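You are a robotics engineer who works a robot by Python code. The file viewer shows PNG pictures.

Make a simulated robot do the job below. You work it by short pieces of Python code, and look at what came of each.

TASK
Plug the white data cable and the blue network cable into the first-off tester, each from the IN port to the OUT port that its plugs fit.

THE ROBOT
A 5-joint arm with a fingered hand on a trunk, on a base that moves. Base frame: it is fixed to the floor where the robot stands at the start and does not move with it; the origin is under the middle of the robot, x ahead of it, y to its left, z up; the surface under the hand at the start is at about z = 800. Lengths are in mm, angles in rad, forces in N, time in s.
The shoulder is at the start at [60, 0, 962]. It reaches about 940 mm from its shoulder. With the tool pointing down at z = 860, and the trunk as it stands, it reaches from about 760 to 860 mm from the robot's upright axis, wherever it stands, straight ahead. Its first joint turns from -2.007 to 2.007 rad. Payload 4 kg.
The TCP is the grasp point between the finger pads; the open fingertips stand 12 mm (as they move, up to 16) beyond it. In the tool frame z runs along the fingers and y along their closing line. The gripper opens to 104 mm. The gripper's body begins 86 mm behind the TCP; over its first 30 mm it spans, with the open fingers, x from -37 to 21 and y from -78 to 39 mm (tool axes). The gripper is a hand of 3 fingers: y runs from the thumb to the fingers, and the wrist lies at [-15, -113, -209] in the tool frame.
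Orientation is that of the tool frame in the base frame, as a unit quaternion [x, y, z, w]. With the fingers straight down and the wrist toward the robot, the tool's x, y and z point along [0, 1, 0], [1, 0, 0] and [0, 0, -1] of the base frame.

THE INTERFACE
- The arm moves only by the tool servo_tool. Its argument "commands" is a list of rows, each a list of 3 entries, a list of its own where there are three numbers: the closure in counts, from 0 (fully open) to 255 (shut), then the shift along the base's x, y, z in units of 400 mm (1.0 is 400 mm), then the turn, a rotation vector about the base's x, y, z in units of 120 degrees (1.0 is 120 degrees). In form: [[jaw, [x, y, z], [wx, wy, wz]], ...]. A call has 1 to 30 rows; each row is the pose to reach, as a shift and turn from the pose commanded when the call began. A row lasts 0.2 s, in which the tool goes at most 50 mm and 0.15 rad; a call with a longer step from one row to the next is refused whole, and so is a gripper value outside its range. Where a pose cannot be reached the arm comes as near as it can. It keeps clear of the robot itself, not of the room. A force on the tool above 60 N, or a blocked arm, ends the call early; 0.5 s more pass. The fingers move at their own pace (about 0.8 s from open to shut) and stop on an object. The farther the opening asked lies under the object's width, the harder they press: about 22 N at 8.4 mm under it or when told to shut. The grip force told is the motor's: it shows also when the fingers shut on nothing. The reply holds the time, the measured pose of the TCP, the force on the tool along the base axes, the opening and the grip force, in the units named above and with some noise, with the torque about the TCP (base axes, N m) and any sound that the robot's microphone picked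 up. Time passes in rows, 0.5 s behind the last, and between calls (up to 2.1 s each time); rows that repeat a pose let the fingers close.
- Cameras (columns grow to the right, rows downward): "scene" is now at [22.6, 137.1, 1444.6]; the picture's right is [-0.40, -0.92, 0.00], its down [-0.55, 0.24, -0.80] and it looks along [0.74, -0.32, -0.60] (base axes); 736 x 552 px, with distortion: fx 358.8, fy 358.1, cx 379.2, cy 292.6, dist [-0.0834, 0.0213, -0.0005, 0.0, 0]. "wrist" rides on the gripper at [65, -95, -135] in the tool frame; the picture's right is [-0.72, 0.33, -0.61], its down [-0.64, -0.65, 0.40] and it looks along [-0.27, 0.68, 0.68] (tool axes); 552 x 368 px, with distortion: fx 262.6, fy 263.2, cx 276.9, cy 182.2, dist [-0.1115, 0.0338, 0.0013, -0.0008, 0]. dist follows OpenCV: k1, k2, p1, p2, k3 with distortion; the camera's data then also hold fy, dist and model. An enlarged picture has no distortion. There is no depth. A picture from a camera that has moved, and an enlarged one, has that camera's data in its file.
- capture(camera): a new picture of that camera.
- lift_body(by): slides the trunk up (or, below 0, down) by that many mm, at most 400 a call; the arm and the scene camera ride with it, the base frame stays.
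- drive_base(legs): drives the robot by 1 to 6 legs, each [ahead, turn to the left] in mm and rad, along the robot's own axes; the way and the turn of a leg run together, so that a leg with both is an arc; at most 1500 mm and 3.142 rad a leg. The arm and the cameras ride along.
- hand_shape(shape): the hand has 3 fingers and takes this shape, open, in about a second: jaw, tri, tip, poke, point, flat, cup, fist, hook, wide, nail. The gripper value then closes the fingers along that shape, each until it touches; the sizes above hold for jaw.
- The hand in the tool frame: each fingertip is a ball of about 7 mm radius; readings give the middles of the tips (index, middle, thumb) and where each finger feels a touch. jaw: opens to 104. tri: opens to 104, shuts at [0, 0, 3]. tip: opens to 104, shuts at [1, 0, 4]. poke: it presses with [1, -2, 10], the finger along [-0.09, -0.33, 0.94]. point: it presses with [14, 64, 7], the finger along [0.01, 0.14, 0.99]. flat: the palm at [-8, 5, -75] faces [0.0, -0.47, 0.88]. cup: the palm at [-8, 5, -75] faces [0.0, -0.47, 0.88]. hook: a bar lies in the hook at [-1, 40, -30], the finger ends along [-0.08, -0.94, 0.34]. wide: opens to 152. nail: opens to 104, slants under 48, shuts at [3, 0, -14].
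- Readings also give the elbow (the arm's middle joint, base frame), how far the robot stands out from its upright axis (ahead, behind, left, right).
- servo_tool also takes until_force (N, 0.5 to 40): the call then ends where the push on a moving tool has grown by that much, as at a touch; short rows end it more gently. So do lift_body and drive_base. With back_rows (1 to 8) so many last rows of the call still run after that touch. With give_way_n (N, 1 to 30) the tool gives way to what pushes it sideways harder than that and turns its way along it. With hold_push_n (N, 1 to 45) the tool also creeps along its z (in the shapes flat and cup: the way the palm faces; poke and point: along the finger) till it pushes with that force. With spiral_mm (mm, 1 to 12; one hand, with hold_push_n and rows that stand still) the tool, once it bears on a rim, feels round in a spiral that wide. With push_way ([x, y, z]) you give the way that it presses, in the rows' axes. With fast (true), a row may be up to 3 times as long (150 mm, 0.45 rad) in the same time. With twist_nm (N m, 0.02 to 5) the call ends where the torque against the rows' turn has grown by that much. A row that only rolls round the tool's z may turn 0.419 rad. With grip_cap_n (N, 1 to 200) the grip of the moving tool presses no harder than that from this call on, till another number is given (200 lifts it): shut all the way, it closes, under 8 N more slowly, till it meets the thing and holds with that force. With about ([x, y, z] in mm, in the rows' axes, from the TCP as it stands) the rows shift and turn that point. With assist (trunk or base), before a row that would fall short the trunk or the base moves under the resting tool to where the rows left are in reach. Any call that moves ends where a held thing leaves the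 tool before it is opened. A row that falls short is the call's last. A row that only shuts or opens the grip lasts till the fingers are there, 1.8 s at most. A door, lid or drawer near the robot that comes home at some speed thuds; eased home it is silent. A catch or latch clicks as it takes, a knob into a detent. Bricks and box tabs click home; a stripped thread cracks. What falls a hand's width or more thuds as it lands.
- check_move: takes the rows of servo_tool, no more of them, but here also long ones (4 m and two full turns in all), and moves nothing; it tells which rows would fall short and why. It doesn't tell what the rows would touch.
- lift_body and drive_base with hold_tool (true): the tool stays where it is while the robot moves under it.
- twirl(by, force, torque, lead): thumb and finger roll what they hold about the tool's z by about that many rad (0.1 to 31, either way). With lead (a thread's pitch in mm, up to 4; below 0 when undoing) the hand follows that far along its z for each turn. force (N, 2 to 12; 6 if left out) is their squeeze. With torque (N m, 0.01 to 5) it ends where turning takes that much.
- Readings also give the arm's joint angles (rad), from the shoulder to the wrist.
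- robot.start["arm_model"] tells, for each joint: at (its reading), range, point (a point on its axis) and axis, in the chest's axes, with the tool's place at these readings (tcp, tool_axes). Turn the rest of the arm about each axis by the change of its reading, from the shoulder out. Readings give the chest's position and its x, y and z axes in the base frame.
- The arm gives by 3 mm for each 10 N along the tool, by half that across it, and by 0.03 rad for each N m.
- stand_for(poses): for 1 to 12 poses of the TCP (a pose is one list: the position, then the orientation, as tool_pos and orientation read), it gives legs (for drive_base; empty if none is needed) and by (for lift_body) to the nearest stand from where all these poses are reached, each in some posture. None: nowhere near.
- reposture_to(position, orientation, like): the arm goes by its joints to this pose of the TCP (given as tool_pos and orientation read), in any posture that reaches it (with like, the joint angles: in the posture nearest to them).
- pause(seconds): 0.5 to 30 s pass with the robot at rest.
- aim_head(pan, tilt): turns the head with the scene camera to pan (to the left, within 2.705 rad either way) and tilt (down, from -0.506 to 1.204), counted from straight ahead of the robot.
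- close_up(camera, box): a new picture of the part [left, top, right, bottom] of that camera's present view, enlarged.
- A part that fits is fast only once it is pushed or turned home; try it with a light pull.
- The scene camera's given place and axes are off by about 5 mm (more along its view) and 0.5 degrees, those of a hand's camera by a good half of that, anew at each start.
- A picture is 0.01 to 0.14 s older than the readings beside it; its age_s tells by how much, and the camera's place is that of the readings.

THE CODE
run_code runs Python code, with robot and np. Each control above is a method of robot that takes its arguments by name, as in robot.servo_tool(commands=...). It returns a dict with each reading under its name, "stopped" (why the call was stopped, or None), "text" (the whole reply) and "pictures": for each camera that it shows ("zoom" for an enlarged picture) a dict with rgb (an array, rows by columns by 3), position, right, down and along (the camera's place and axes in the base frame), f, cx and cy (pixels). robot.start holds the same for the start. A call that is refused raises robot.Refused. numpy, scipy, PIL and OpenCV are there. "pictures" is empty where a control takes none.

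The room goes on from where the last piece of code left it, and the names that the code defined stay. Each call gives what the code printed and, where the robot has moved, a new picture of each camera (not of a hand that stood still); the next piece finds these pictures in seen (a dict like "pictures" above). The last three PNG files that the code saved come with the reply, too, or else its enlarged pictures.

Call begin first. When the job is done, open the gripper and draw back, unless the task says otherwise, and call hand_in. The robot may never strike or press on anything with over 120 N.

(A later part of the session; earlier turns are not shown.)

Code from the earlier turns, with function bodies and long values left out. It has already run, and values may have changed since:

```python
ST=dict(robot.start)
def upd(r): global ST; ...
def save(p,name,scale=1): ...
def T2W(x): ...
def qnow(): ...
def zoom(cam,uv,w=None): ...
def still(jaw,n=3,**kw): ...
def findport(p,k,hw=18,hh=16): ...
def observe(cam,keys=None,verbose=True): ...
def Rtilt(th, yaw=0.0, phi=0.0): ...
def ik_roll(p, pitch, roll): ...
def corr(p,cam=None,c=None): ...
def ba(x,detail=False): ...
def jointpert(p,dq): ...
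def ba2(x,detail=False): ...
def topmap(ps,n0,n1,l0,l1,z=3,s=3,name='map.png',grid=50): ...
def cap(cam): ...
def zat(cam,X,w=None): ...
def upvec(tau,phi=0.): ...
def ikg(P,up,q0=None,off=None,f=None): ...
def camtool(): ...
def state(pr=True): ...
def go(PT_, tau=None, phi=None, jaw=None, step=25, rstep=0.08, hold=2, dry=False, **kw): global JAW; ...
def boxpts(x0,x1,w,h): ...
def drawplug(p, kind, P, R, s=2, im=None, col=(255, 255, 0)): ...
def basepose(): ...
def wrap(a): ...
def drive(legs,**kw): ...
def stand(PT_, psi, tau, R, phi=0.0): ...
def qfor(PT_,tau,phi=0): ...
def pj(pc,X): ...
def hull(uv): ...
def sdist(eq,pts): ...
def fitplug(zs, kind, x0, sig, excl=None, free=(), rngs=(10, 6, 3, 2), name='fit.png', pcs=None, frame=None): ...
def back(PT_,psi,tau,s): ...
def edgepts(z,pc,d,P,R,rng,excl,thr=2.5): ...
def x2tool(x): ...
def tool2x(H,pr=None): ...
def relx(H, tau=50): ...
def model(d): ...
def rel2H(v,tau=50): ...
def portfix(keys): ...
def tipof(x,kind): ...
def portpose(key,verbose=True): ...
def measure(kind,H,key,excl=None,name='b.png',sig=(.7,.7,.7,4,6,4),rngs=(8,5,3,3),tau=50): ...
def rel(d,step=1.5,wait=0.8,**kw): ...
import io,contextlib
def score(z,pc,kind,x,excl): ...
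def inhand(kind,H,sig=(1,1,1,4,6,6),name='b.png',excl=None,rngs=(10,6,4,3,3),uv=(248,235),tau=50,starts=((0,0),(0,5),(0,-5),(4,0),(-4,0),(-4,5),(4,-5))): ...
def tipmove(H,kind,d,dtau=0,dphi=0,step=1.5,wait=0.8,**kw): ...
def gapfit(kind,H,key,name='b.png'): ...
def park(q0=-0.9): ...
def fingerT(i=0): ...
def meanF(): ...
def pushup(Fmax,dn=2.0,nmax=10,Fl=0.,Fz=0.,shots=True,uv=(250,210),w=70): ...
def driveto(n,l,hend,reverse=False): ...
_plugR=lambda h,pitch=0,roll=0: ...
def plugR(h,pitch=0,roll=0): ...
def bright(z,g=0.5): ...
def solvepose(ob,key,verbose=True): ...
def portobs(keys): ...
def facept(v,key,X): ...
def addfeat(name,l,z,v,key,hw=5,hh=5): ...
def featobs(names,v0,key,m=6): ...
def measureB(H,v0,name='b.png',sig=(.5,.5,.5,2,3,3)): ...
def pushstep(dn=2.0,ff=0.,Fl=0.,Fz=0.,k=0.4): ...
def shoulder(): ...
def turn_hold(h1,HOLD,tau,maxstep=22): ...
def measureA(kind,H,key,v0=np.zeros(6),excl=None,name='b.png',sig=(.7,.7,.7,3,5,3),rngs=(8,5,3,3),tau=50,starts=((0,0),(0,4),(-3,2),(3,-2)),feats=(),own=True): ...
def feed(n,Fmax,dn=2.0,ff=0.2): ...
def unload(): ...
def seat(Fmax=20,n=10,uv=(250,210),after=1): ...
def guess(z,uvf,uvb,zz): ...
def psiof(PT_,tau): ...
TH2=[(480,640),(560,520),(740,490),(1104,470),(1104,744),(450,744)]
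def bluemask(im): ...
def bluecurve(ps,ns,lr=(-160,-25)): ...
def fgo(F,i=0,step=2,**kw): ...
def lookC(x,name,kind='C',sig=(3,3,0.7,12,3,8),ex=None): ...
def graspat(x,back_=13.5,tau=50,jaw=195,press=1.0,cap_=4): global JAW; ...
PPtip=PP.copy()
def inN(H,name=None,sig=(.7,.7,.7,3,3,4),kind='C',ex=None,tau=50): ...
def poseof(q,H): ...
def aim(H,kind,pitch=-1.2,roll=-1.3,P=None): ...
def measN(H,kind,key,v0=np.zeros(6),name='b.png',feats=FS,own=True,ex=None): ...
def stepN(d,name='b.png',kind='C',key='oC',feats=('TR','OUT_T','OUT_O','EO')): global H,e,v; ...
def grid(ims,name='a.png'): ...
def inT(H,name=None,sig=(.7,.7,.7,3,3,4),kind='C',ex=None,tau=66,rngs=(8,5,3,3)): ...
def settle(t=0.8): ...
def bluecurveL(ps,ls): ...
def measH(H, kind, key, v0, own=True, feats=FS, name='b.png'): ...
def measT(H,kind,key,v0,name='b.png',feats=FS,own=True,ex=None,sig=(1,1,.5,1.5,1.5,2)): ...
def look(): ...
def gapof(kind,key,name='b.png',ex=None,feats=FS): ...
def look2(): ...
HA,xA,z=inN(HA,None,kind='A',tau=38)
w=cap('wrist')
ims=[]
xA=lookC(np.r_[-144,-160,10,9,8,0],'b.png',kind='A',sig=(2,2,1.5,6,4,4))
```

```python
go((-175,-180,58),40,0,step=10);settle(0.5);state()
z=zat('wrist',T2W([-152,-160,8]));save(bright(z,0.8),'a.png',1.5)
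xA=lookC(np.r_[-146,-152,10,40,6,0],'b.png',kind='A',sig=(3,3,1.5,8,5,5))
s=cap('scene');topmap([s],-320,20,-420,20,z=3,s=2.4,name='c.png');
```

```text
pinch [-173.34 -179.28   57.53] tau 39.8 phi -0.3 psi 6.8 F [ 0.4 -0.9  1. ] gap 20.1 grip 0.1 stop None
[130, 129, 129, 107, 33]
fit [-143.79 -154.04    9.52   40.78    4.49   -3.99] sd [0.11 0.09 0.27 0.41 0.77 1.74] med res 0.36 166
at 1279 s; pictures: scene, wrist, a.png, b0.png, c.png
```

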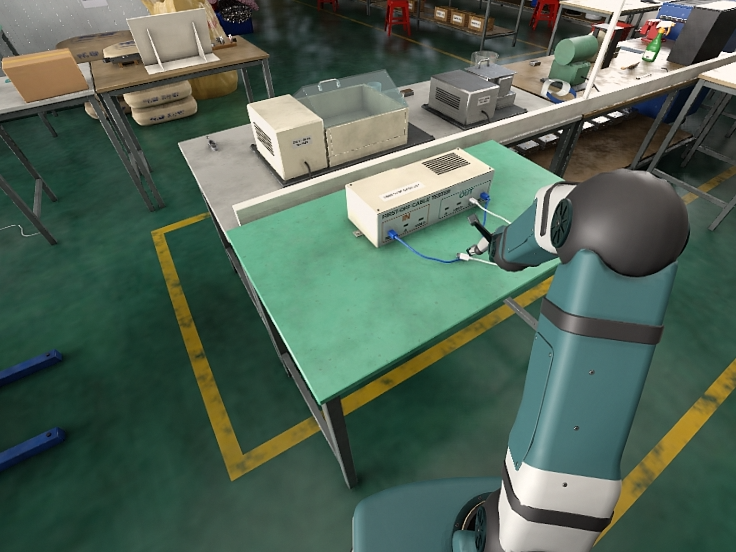

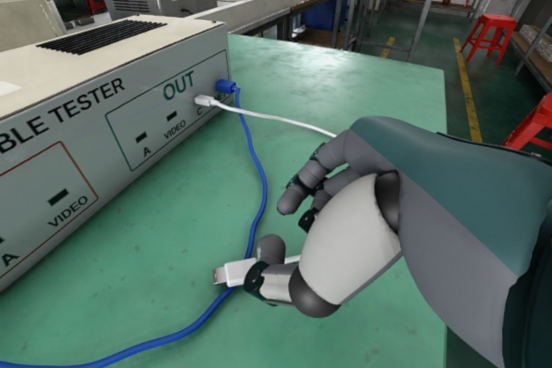

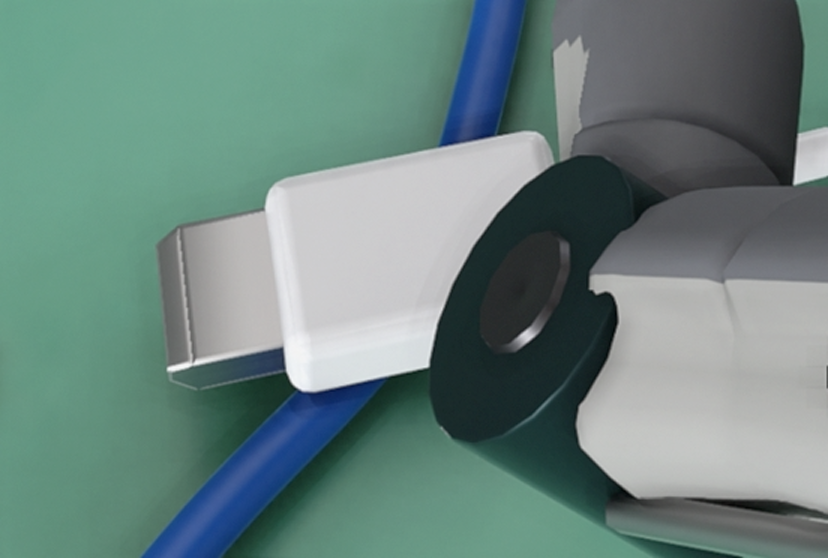

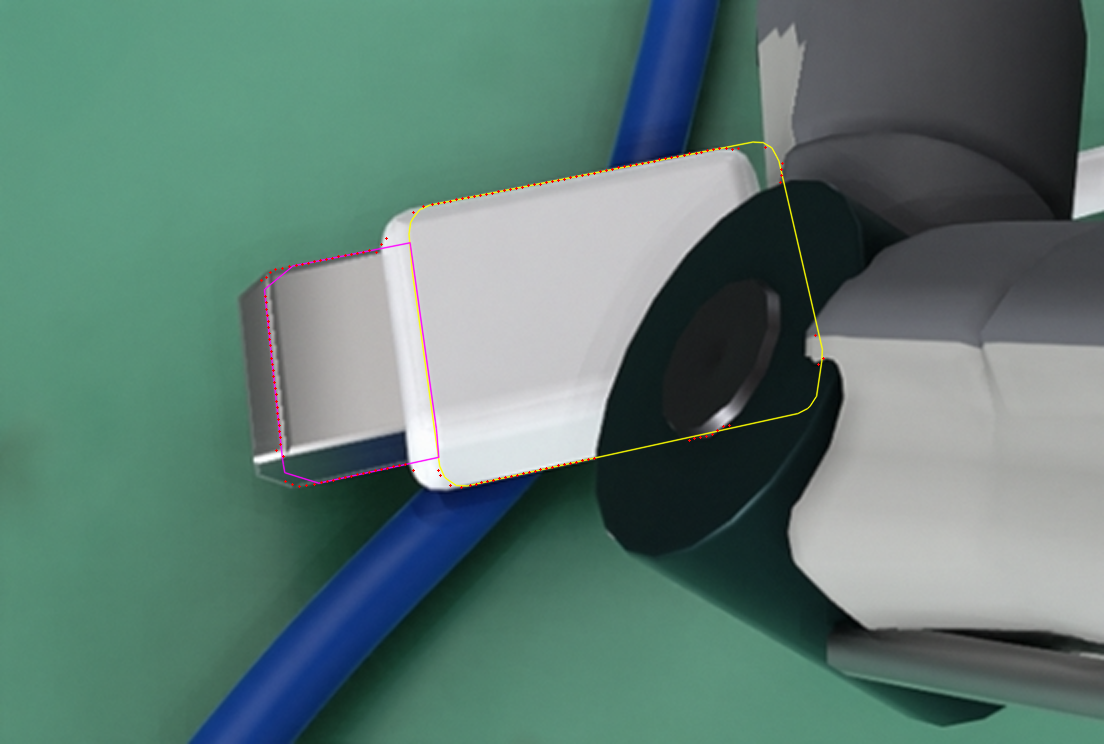

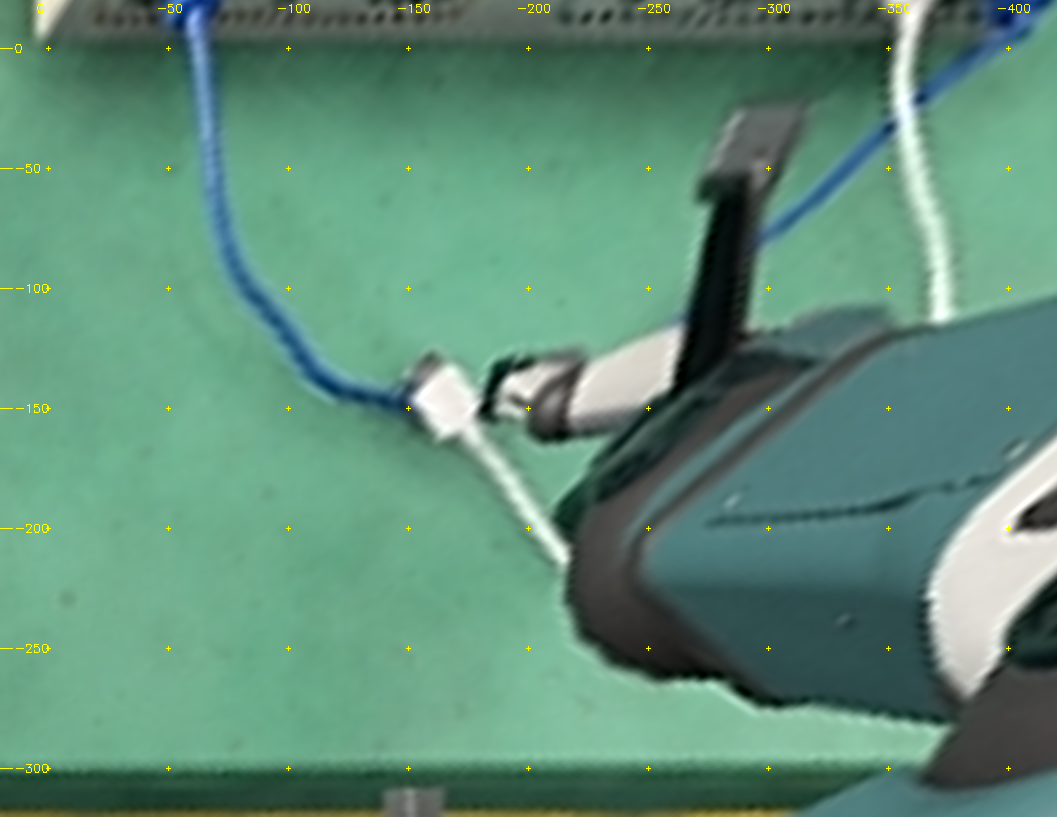

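```python
go((-220,-170,130),50,0,step=20);state()
upd(robot.hand_shape(shape='tip'));PP=PPtip.copy();JAW=170;still(170,3);state()
print(basepose())
HOLD=(-230,-170,130)
turn_hold(-103.5,HOLD,50);state();print(basepose(),shoulder(),qnow().round(2))
```

```text
pinch [-221.03 -169.92  130.74] tau 50.2 phi 0.0 psi -0.6 F [0.4 0.2 0.2] gap 20.1 grip 0.1 stop None
pinch [-208.88 -169.8   117.09] tau 50.2 phi 0.0 psi -0.6 F [-0.3  0.2 -0.2] gap 35.6 grip 0.2 stop None
(array([-702.08 ,  245.026]), np.float64(-29.87926538552759))
base (array([-702.072,  245.25 ]), np.float64(-37.688502701039845)) [177.2, 127.9, -1.089] [177.1, 128.3, 961.6] None
base (array([-701.989,  245.068]), np.float64(-44.566081748332714)) [178.1, 126.5, -1.203] [177.1, 128.1, 961.6] None
base (array([-701.989,  245.068]), np.float64(-51.411586862668536)) [178.0, 126.2, -1.328] [177.1, 128.1, 961.6] None
base (array([-702.031,  245.159]), np.float64(-58.24488151822981)) [178.7, 127.8, -1.446] [177.1, 128.2, 961.6] None
base (array([-702.031,  245.159]), np.float64(-65.04615589267112)) [173.4, 128.4, -1.569] [177.1, 128.2, 961.6] None
base (array([-702.031,  245.159]), np.float64(-72.88366176215455)) [177.1, 128.8, -1.704] [177.1, 128.2, 961.6] None
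base (array([-701.989,  245.068]), np.float64(-81.76793108880096)) [177.5, 128.8, -1.86] [177.1, 128.1, 961.6] None
base (array([-702.617,  244.999]), np.float64(-92.532845656019)) [178.0, 131.5, -2.043] [176.5, 128.3, 962.2] None
base (array([-702.617,  244.999]), np.float64(-103.51584708628953)) [175.4, 128.2, -2.238] [176.5, 128.3, 962.2] None
pinch [-229.58 -171.49  128.7 ] tau 49.9 phi -0.1 psi 4.2 F [-0.1 -0.8  0.2] gap 35.5 grip 0.0 stop None
(array([-702.708,  244.957]), np.float64(-103.49525365415589)) [-716.71   186.614] [-1.1   0.26  0.    2.1   0.   -0.24  1.1 ]
at 1309 s; pictures: scene, wrist
```

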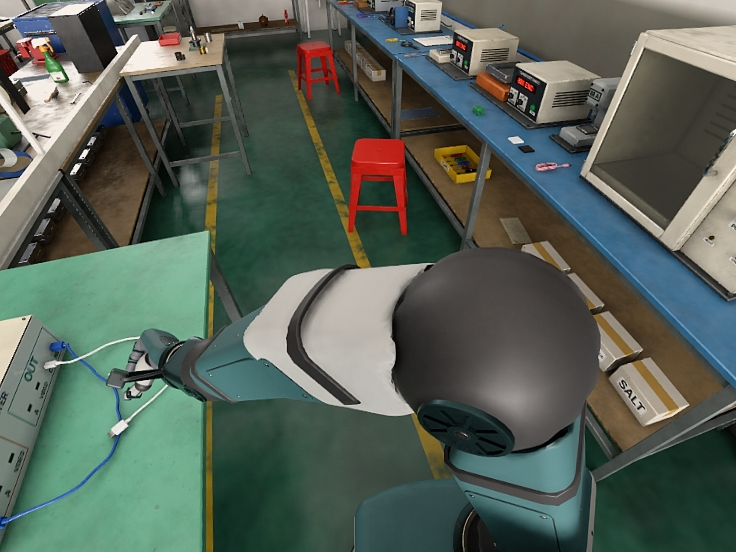

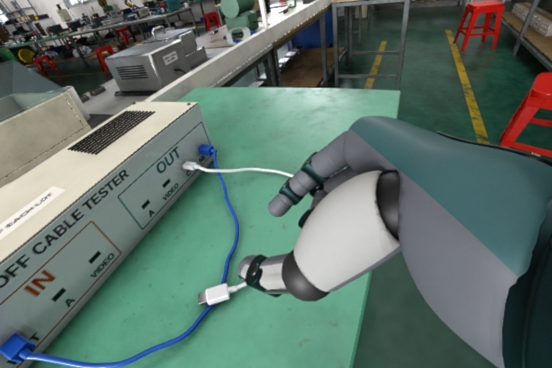

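```python
HOLD=(-185,-175,125)
go(HOLD,50,0,step=20)
for d in (110,110,100):
    r=drive([[d,0]]);
    if r['stopped']: break
    go(HOLD,50,0,step=20,hold=1)
state();print(basepose(),shoulder(),qnow().round(2),psiof((-152,-161,9),50),psiof((-152,-161,9),46))
```

```text
base (array([-729.361,  137.131]), np.float64(-103.49525365415589)) [105.1, 43.4, -2.24] [107.1, 41.5, 962.5] None
base (array([-754.503,   31.763]), np.float64(-103.5525325750189)) [38.9, -44.9, -2.235] [40.2, -43.7, 961.4] None
base (array([-777.94 ,  -65.114]), np.float64(-103.56057959177365)) [-20.8, -119.0, -2.241] [-21.6, -121.9, 962.4] None
pinch [-184.03 -174.68  124.75] tau 49.8 phi -0.0 psi 35.8 F [ 0.  -0.1 -1.1] gap 35.5 grip 0.0 stop None
(array([-777.926,  -64.667]), np.float64(-103.56057959177365)) [-791.994 -122.995] [-1.66  0.28  0.    2.08  0.   -0.26  1.1 ] 37.489785764868365 39.31553063964816
at 1320 s; pictures: scene, wrist
```

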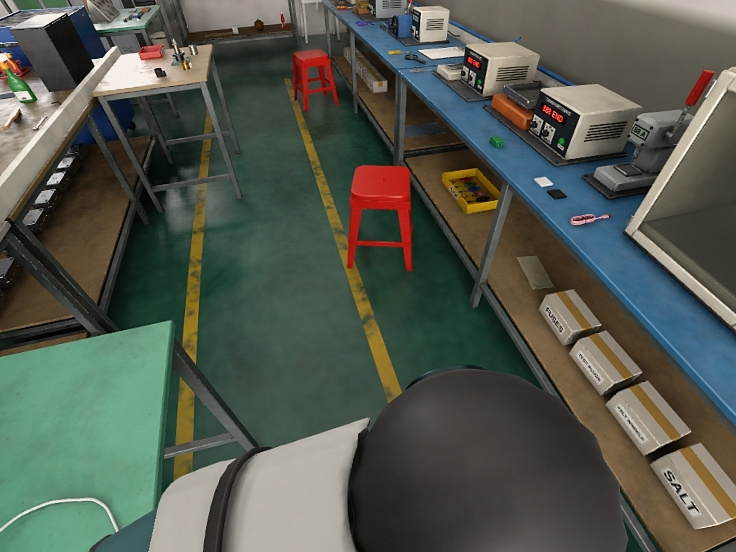

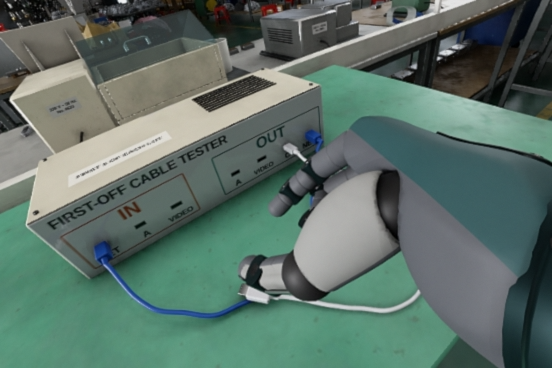

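```python
upd(robot.aim_head(pan=1.75,tilt=0.9))
go((-178,-186,45),50,0,step=15);settle(0.6);state()
xA=lookC(np.r_[-142.5,-153,9.5,41,4.5,-2],'b.png',kind='A',sig=(3,3,1.5,6,4,4))
w=cap('wrist');topmap([w],-200,-110,-220,-100,z=2.7,s=8,name='c.png',grid=10);
```

```text
pinch [-177.84 -185.45   46.98] tau 50.3 phi 0.2 psi 34.8 F [-0.  -0.2 -0.3] gap 35.5 grip 0.2 stop None
[183, 183, 183, 183, 182]
fit [-142.43 -152.79   11.12   40.11    3.36   -1.51] sd [0.19 0.02 0.22 0.16 0.24 0.55] med res 0.39 201
at 1324 s; pictures: scene, wrist, b0.png, c.png
```

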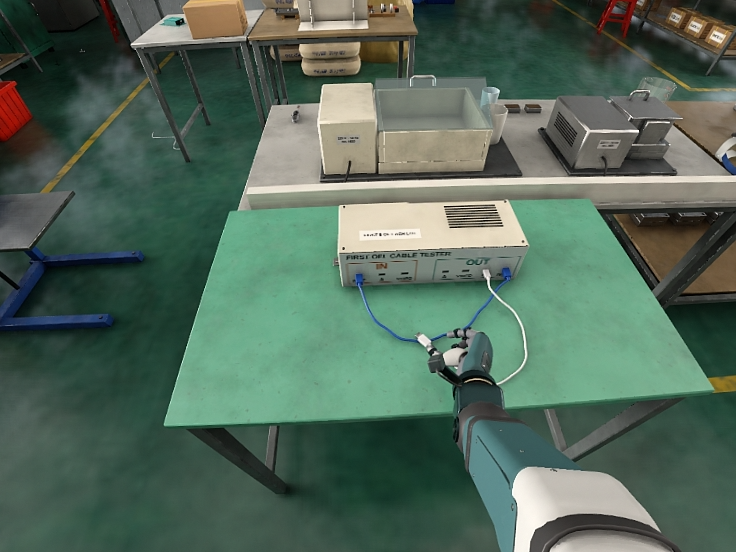

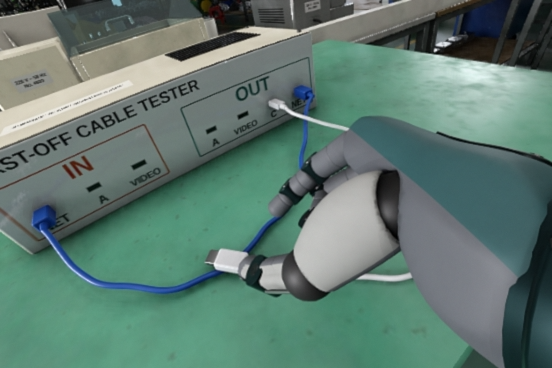

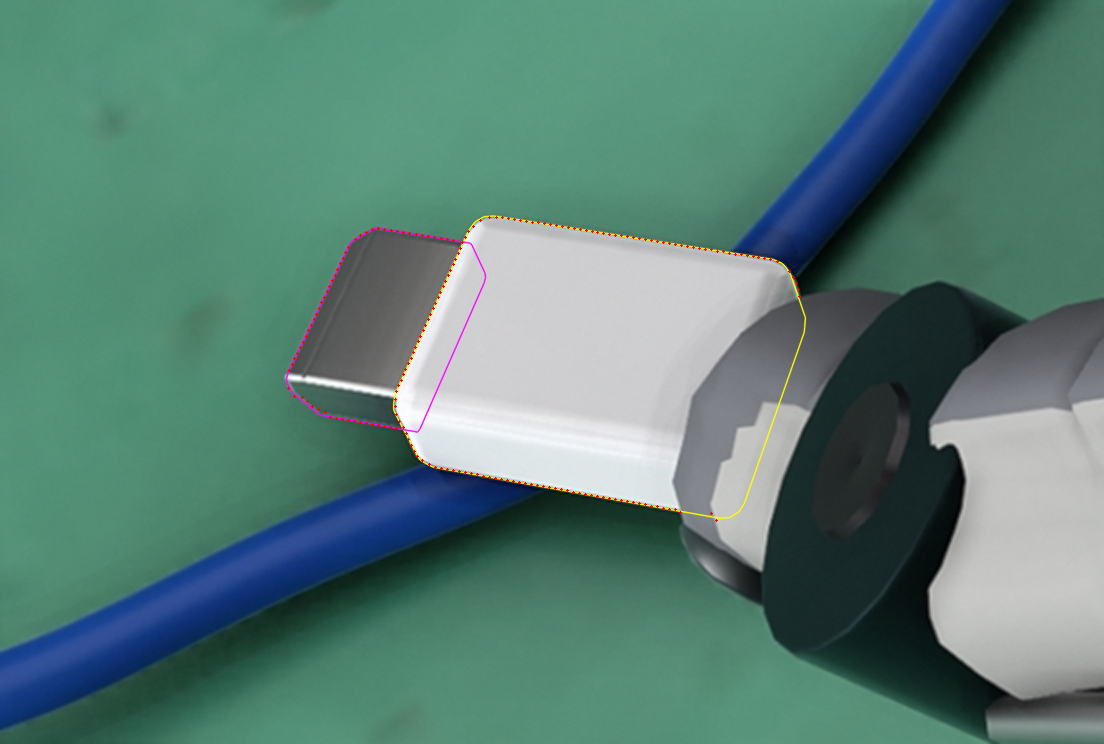

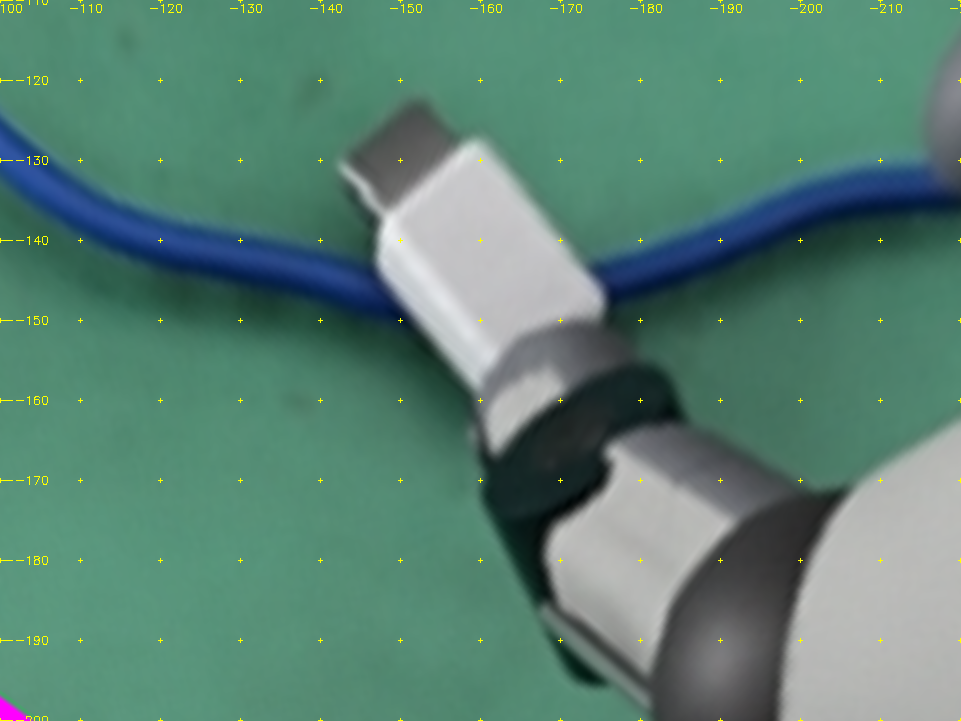

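```python
JAW=190
go((-156,-164.5,30),50,0,step=8);go((-152.7,-161.5,22),50,0,step=3,until_force=3);settle(0.8);state()
def lookT(x,name='b.png',sig=(2,2,1.5,3,3,3),ex=[TH2]):
    z=zat('wrist',T2W(x[:3]-8*plugR(*x[3:6])[:,0]));pc=corr(z);c=[]
    for d in ((0,0,0),(1.5,1.2,0),(-1.5,-1.2,0),(0,0,1.5),(0,0,-1.5)):
        with contextlib.redirect_stdout(io.StringIO()): y=fitplug([z],'A',np.array(x[:6])+np.r_[d,0,0,0],np.array(sig),name=None,rngs=(20,12,8,5,3,2),excl=[ex])
        c.append((score(z,pc,'A',y,ex),y))
    c.sort(key=lambda t:-t[0]);y=fitplug([z],'A',c[0][1],np.array(sig),name=name,rngs=(3,2),excl=[ex]);print([int(a) for a,b in c],'rel',relx(x2tool(y),50).round(2));return y
xA=lookT(xA);print(ST['fingertips'])
```

```text
pinch [-153.52 -160.5    21.91] tau 49.9 phi -0.4 psi 37.4 F [-0.1 -0.  -0.3] gap 23.1 grip 0.0 stop None
fit [-143.9  -152.53   10.33   39.89    3.11   -2.02] sd [0.14 0.04 0.17 0.19 0.23 0.55] med res 0.44 187
[165, 165, 165, 165, 165] rel [ 12.51   0.41 -11.56   2.48   3.23  -2.4 ]
[[0.9, 21.0, 4.2], [-9.1, -3.8, -47.4], [-0.4, -21.1, 2.2]]
at 1328 s; pictures: scene, wrist, b0.png
```

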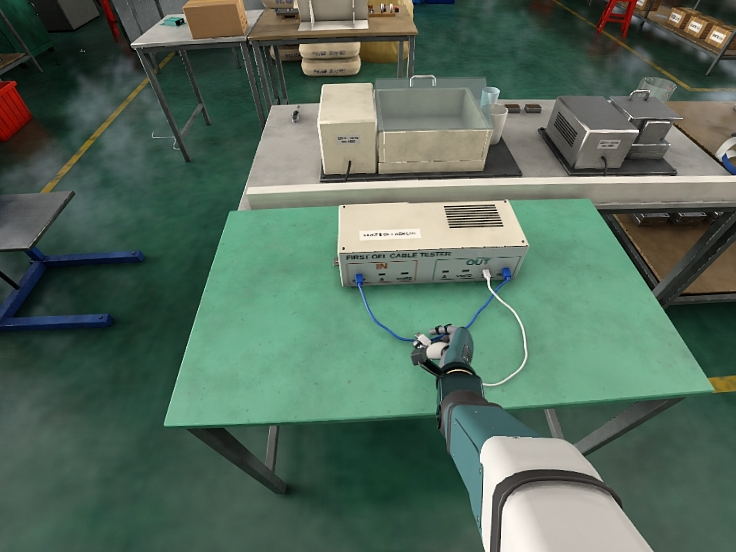

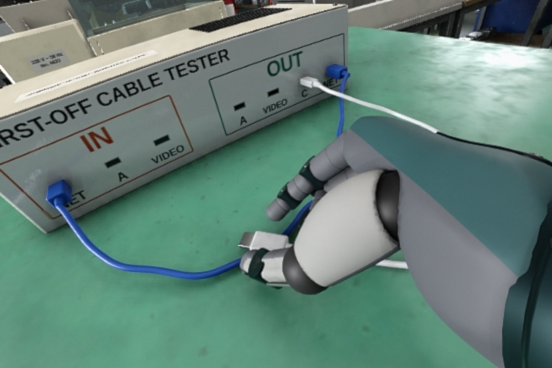

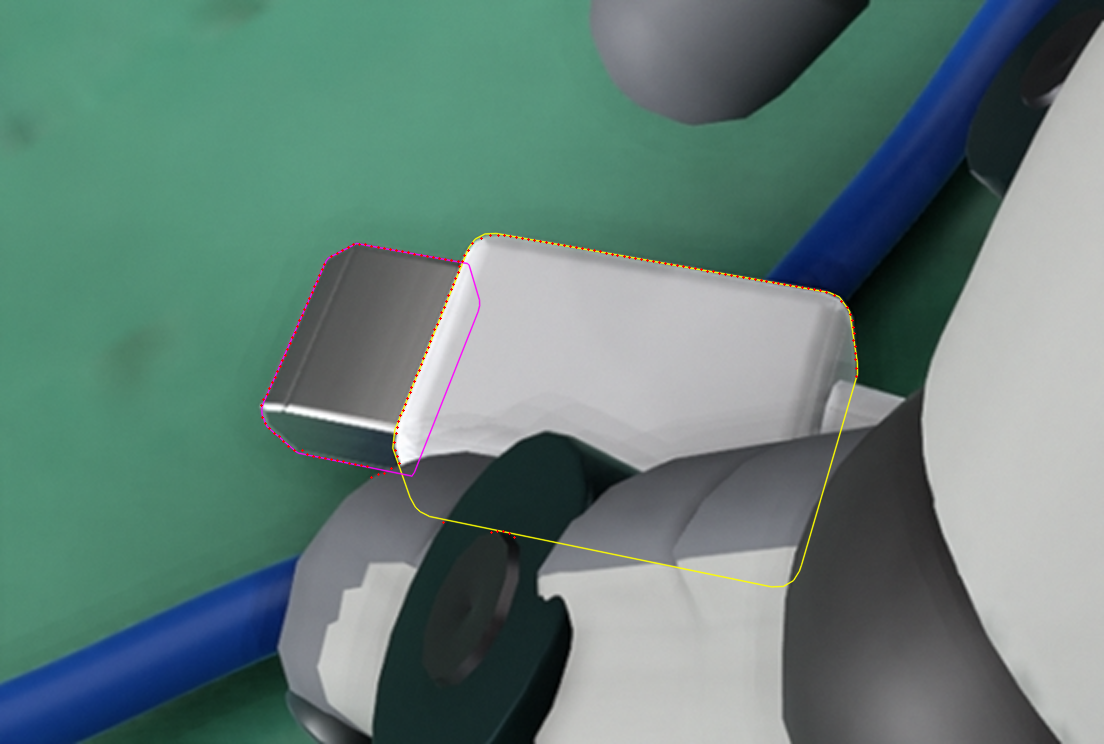

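```python
u=np.array([np.cos(np.radians(39)),np.sin(np.radians(39)),0])
rel(-1.0*u+[0,0,-7],step=1.5,until_force=2);xA=lookT(xA,'a.png')
v=relx(x2tool(xA),50)
d=(v[0]-13.5)*u+np.array([-u[1],u[0],0])*(v[1]-0.6)+[0,0,v[2]-13.5*0.07]
print(d)
rel(d,step=1.0,until_force=1.5);xA=lookT(xA,'b.png')
```

```text
pinch [-155.8  -161.12   14.33] tau 50.0 phi -0.3 psi 37.4 F [0.4 0.1 0.5] gap 23.1 grip 0.1 stop None
   mean F [-0.03  0.01 -0.24] torque [0.0, 0.0, 0.01] touch [[1.3, 9.5, -15.5], None, [5.0, -9.5, -11.3]]
fit [-144.72 -153.66    9.16   40.05    3.5    -1.39] sd [0.14 0.03 0.17 0.16 0.2  0.46] med res 0.48 211
[190, 189, 189, 189, 189] rel [13.34 -0.82 -5.16  2.71  3.52 -1.7 ]
[ 0.774 -1.204 -6.103]
STOP stopped in row 8: the force on the tool changed by as much as was asked; the commanded pose now lies on the row's line, as far along as the tool got
pinch [-153.58 -162.83   10.2 ] tau 50.1 phi -0.0 psi 37.3 F [ 0.3 -0.5  1.5] gap 27.1 grip 0.1 stop None
   mean F [-0.03  0.01  0.46] torque [0.05, 0.02, 0.0] touch [None, None, [-5.6, -23.1, 11.9]]
fit [-143.4  -153.96   10.42   40.26    3.65   -1.01] sd [0.14 0.03 0.16 0.14 0.18 0.41] med res 0.47 239
[210, 210, 210, 210, 210] rel [13.46  0.88  0.19  2.92  3.53 -1.  ]
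at 1333 s; pictures: scene, wrist, a0.png, b0.png
```

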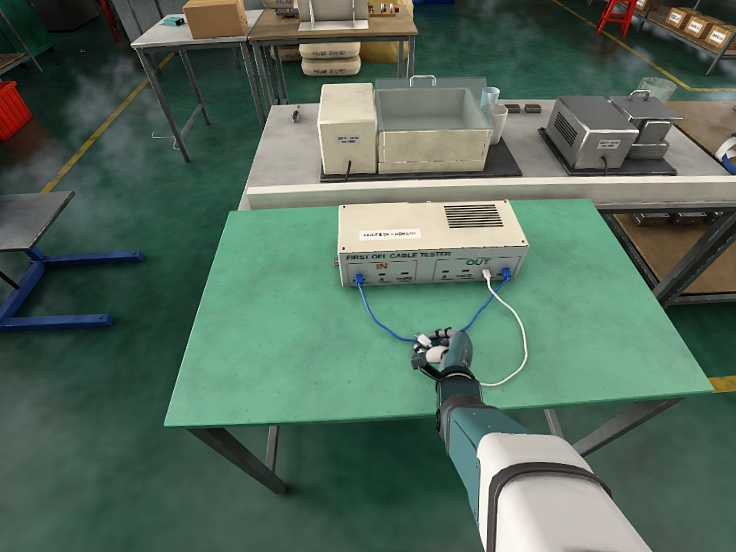

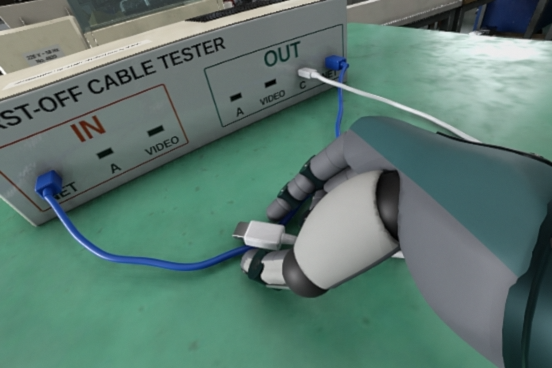

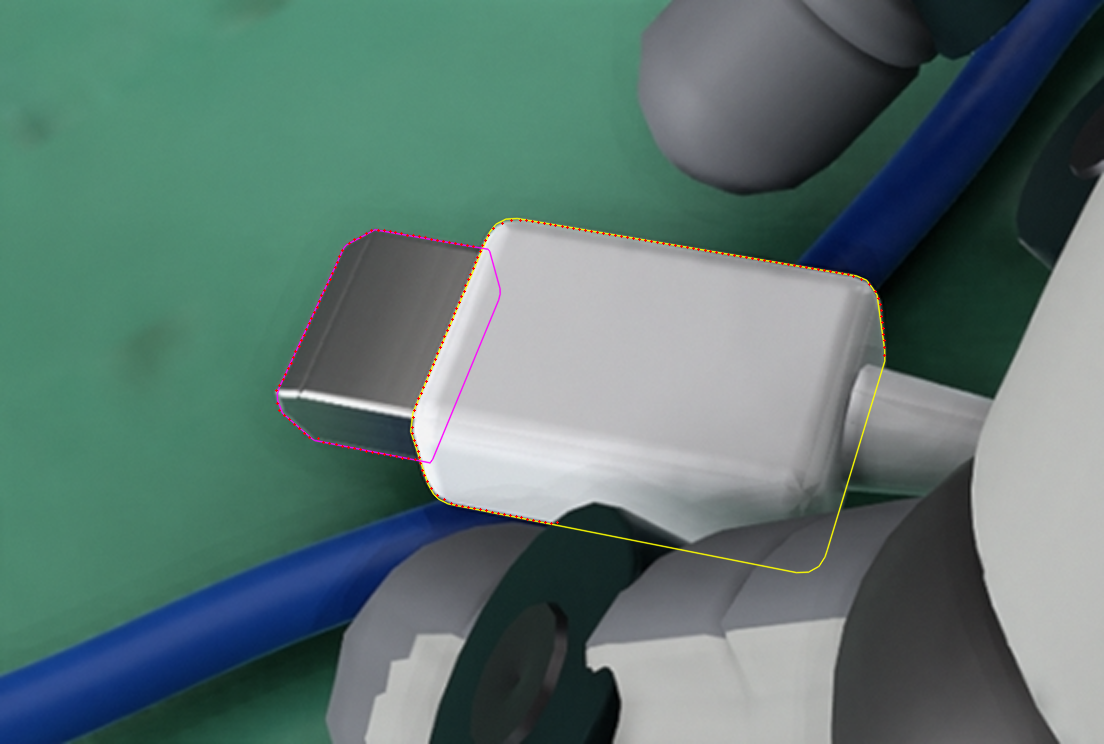

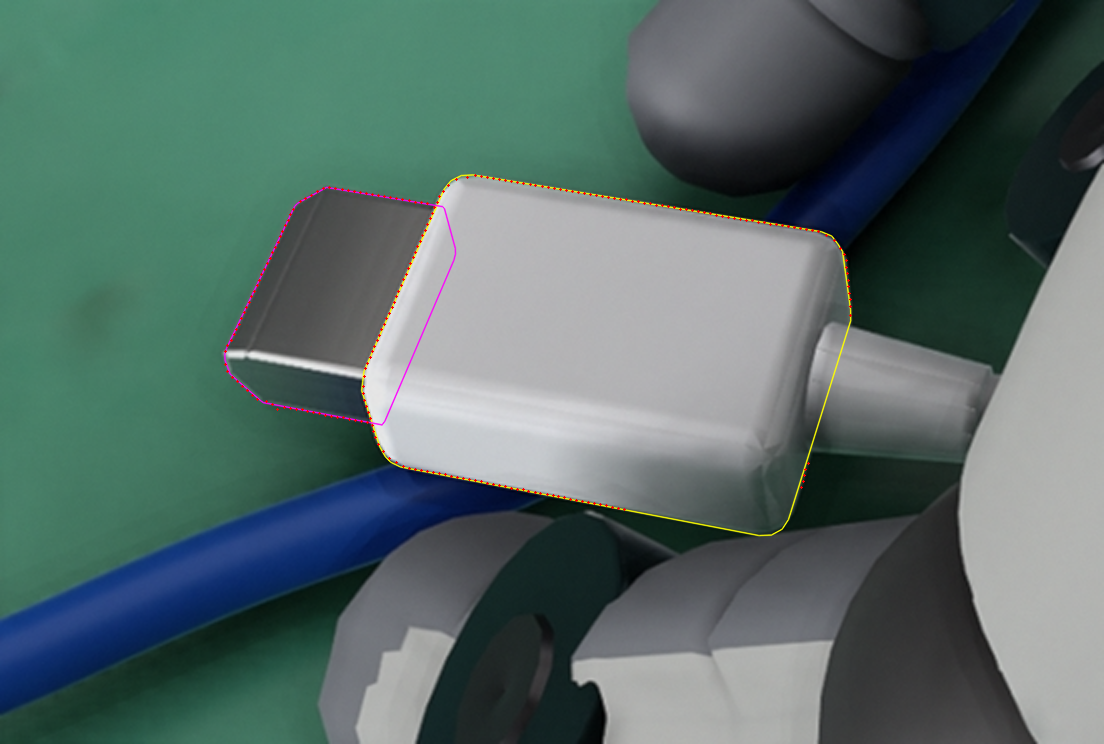

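```python
ims=[]
JAW=255;still(255,8,grip_cap_n=3);state();print(ST['fingertips'],ST.get('touch'))
def look3(): return bright(zoom('wrist',(256,232),92),0.7)['rgb']
ims.append(look3())
HA,x,z=inT(x2tool(xA),'b.png',kind='A',tau=50)
rel([0,0,4],step=1.5);ims.append(look3())
HA,x,z=inT(HA,'c.png',kind='A',tau=50)
grid(ims)
```

```text
pinch [-153.59 -162.87   10.01] tau 50.1 phi 0.0 psi 37.3 F [0.2 0.8 0.8] gap 7.5 grip 3.2 stop None
[[-0.3, 14.0, 5.3], [-8.2, -2.5, -53.7], [-0.1, -13.1, 4.2]] [[0.0, 9.5, 4.0], None, [0.2, -7.9, 4.6]]
fit [-142.36 -154.67    9.67   41.1     0.94    1.58] sd [0.11 0.03 0.12 0.23 0.24 0.43] med res 0.42 145
in hand [13.87 -0.27 -0.32  3.74  0.83  1.58] scores [128, 127, 126, 125, 125]
pinch [-154.36 -162.42   13.32] tau 50.1 phi -0.0 psi 37.3 F [0.1 0.  0.1] gap 7.4 grip 3.7 stop None
   mean F [-0.19  0.06 -0.26] torque [0.0, -0.01, 0.0] touch [[-0.3, 9.2, 4.5], None, [0.6, -7.5, 3.1]]
fit [-143.15 -154.28   12.86   41.58    1.52    1.35] sd [0.11 0.03 0.12 0.23 0.25 0.46] med res 0.42 144
in hand [13.83 -0.29 -0.45  4.33  1.46  1.39] scores [118, 118, 118, 117, 116]
at 1338 s; pictures: scene, wrist, b0.png, c0.png, a.png
```

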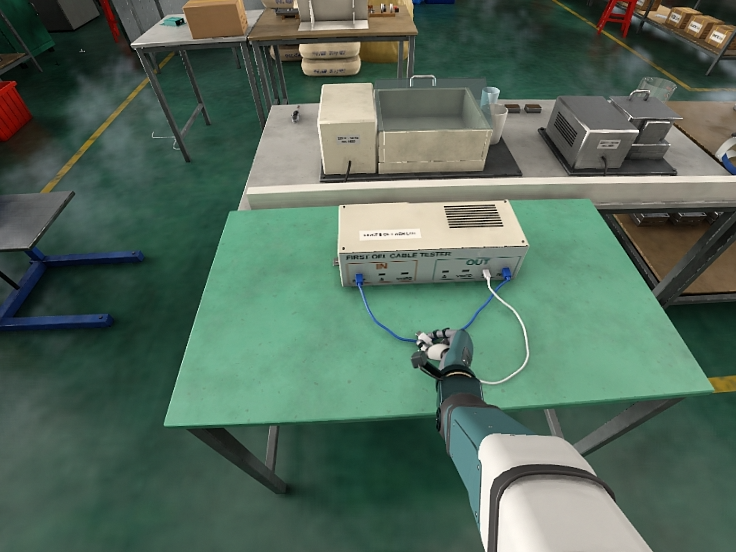

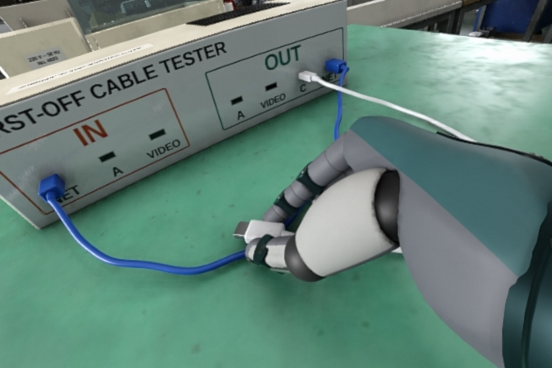

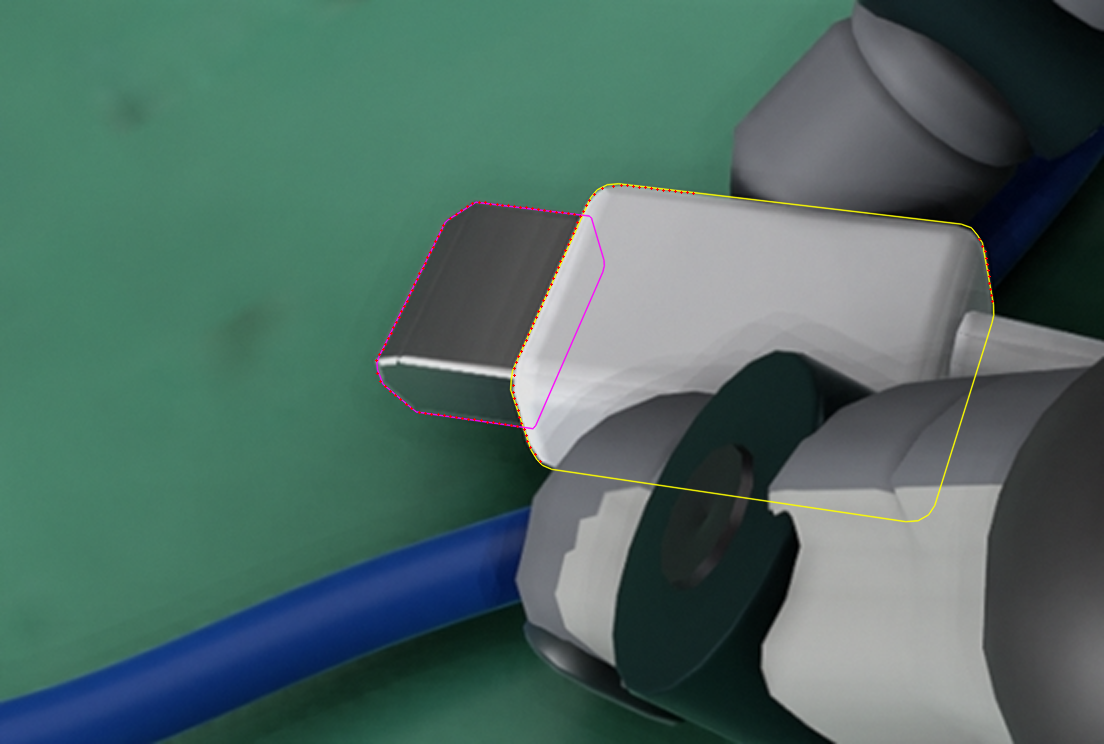

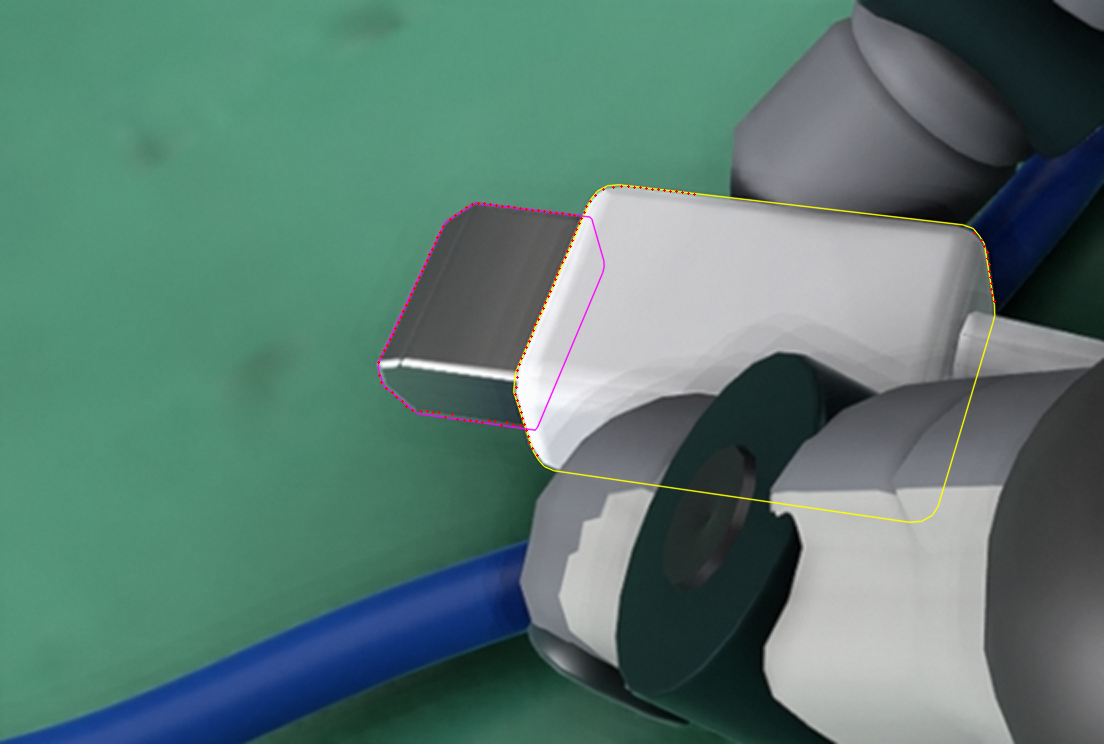

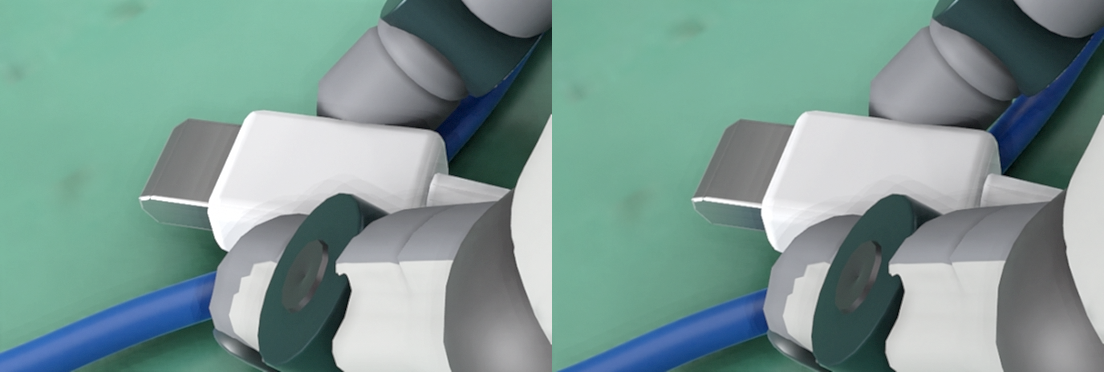

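```python
still(255,6,grip_cap_n=14);state();print(ST['fingertips'])
HA,x,z=inT(HA,None,kind='A',tau=50)
go((-160,-165,45),50,0,step=5);settle(1.0);state()
HA,x,z=inT(HA,'b.png',kind='A',tau=50)
```

```text
pinch [-154.36 -162.42   13.32] tau 50.1 phi -0.0 psi 37.3 F [ 0.5 -0.2 -0.1] gap 6.5 grip 6.8 stop None
[[0.9, 14.3, 4.7], [-7.9, -2.1, -57.8], [0.2, -11.5, 3.8]]
in hand [14.05 -0.27 -0.51  5.05  1.41  0.27] scores [120, 120, 119, 119, 119]
pinch [-159.04 -165.01   46.53] tau 49.9 phi 0.1 psi 37.1 F [ 0.1  0.  -0.1] gap 6.5 grip 6.0 stop None
fit [-147.19 -156.89   45.7    42.12    2.45    0.6 ] sd [0.11 0.03 0.12 0.22 0.24 0.43] med res 0.41 145
in hand [14.34 -0.67 -0.8   4.97  2.49  0.67] scores [130, 130, 130, 129, 129]
at 1342 s; pictures: scene, wrist, b0.png
```

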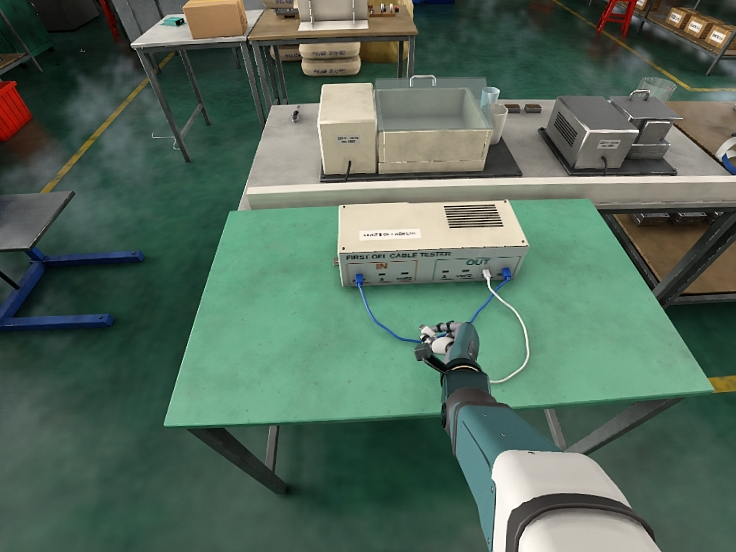

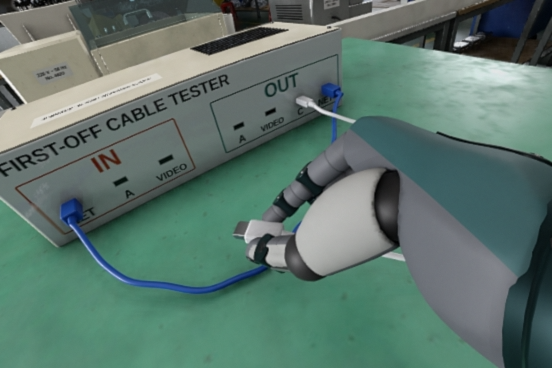

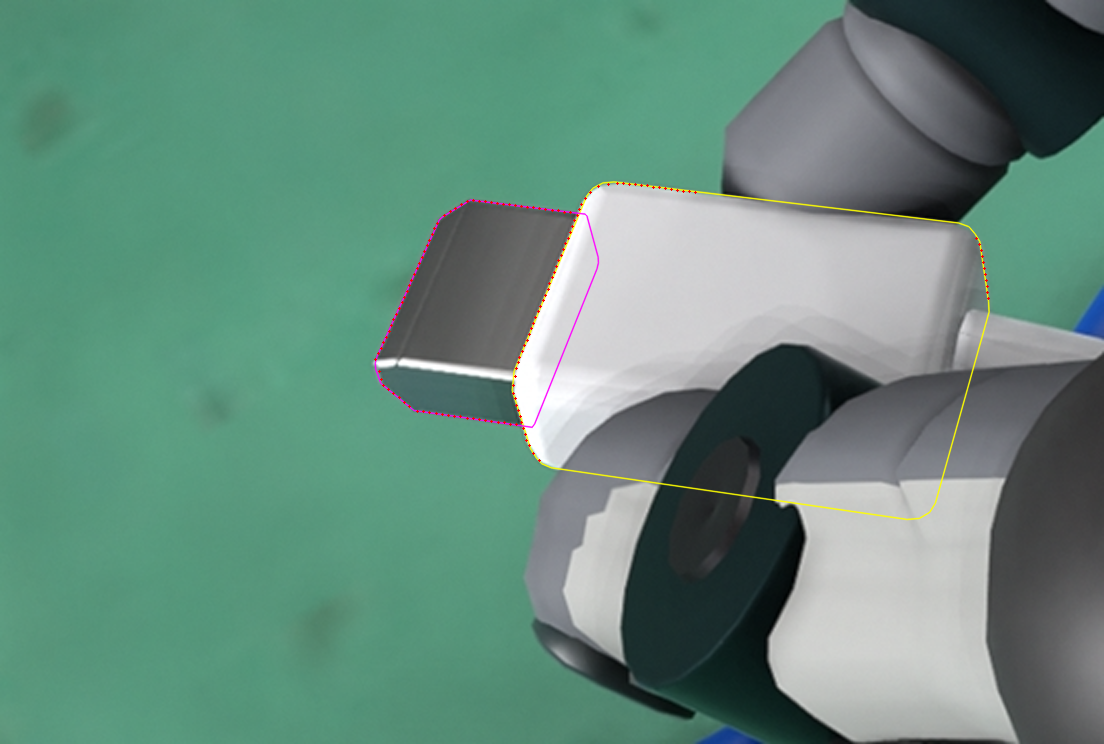

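```python
HOLD=np.array([-150,-165,62.])
def revstep(d,HOLD,tau=50):
    b,h=basepose();dr=-np.array([np.cos(np.radians(h)),np.sin(np.radians(h)),0])
    go(HOLD-dr*d/2,tau,0,step=10,hold=1,until_force=None) if False else go(HOLD-dr*d/2,tau,0,step=10,hold=1)
    r=drive([[-d,0]]);state();return r
for i in range(5):
    r=revstep(80,HOLD)
    if r['stopped'] or ST['finger_gap']<4: break
go(HOLD,50,0,step=10);settle(0.5);state()
HA,x,z=inT(HA,'b.png',kind='A',tau=50);print(basepose(),shoulder())
```

```text
base (array([-757.874,   13.258]), np.float64(-103.56862687488764)) [28.4, -62.4, -2.242] [29.4, -59.1, 961.9] None
pinch [-141.04 -127.35   60.28] tau 50.0 phi -0.0 psi 33.5 F [-0.1  0.5 -0.9] gap 6.5 grip 6.2 stop None
base (array([-738.918,   91.89 ]), np.float64(-103.56057959177365)) [75.5, 5.0, -2.241] [79.5, 4.4, 962.2] None
pinch [-140.29 -123.12   62.76] tau 49.9 phi -0.1 psi 26.4 F [ 0.2  0.1 -0.1] gap 5.9 grip 5.8 stop None
base (array([-720.278,  169.055]), np.float64(-103.5525325750189)) [131.8, 72.9, -2.24] [128.7, 66.7, 961.7] None
pinch [-141.01 -127.11   61.57] tau 49.8 phi 0.0 psi 18.9 F [ 0.6 -0.3  0.2] gap 5.9 grip 6.1 stop None
base (array([-701.826,  247.345]), np.float64(-103.65454218049445)) [175.2, 129.2, -2.24] [178.2, 130.1, 961.2] None
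pinch [-140.62 -127.8    62.88] tau 50.0 phi -0.0 psi 12.2 F [ 0.3  0.5 -0.5] gap 5.5 grip 6.6 stop None
base (array([-682.151,  326.087]), np.float64(-103.63395276537167)) [224.8, 191.2, -2.236] [229.0, 193.4, 961.3] None
pinch [-140.17 -123.67   60.49] tau 49.9 phi -0.0 psi 6.1 F [ 0.6  0.3 -0.8] gap 5.5 grip 6.1 stop None
pinch [-149.2  -164.96   60.79] tau 49.8 phi -0.2 psi 2.8 F [ 0.3 -0.3 -0.6] gap 5.5 grip 6.5 stop None
fit [-134.69 -165.1    60.37    7.03    3.61    1.57] sd [0.07 0.08 0.12 0.22 0.24 0.44] med res 0.39 145
in hand [14.49 -0.87 -0.37  4.18  3.77  1.34] scores [133, 133, 133, 133, 132]
(array([-682.102,  326.22 ]), np.float64(-103.6259044776587)) [-696.237  267.909]
at 1361 s; pictures: scene, wrist, b0.png
```

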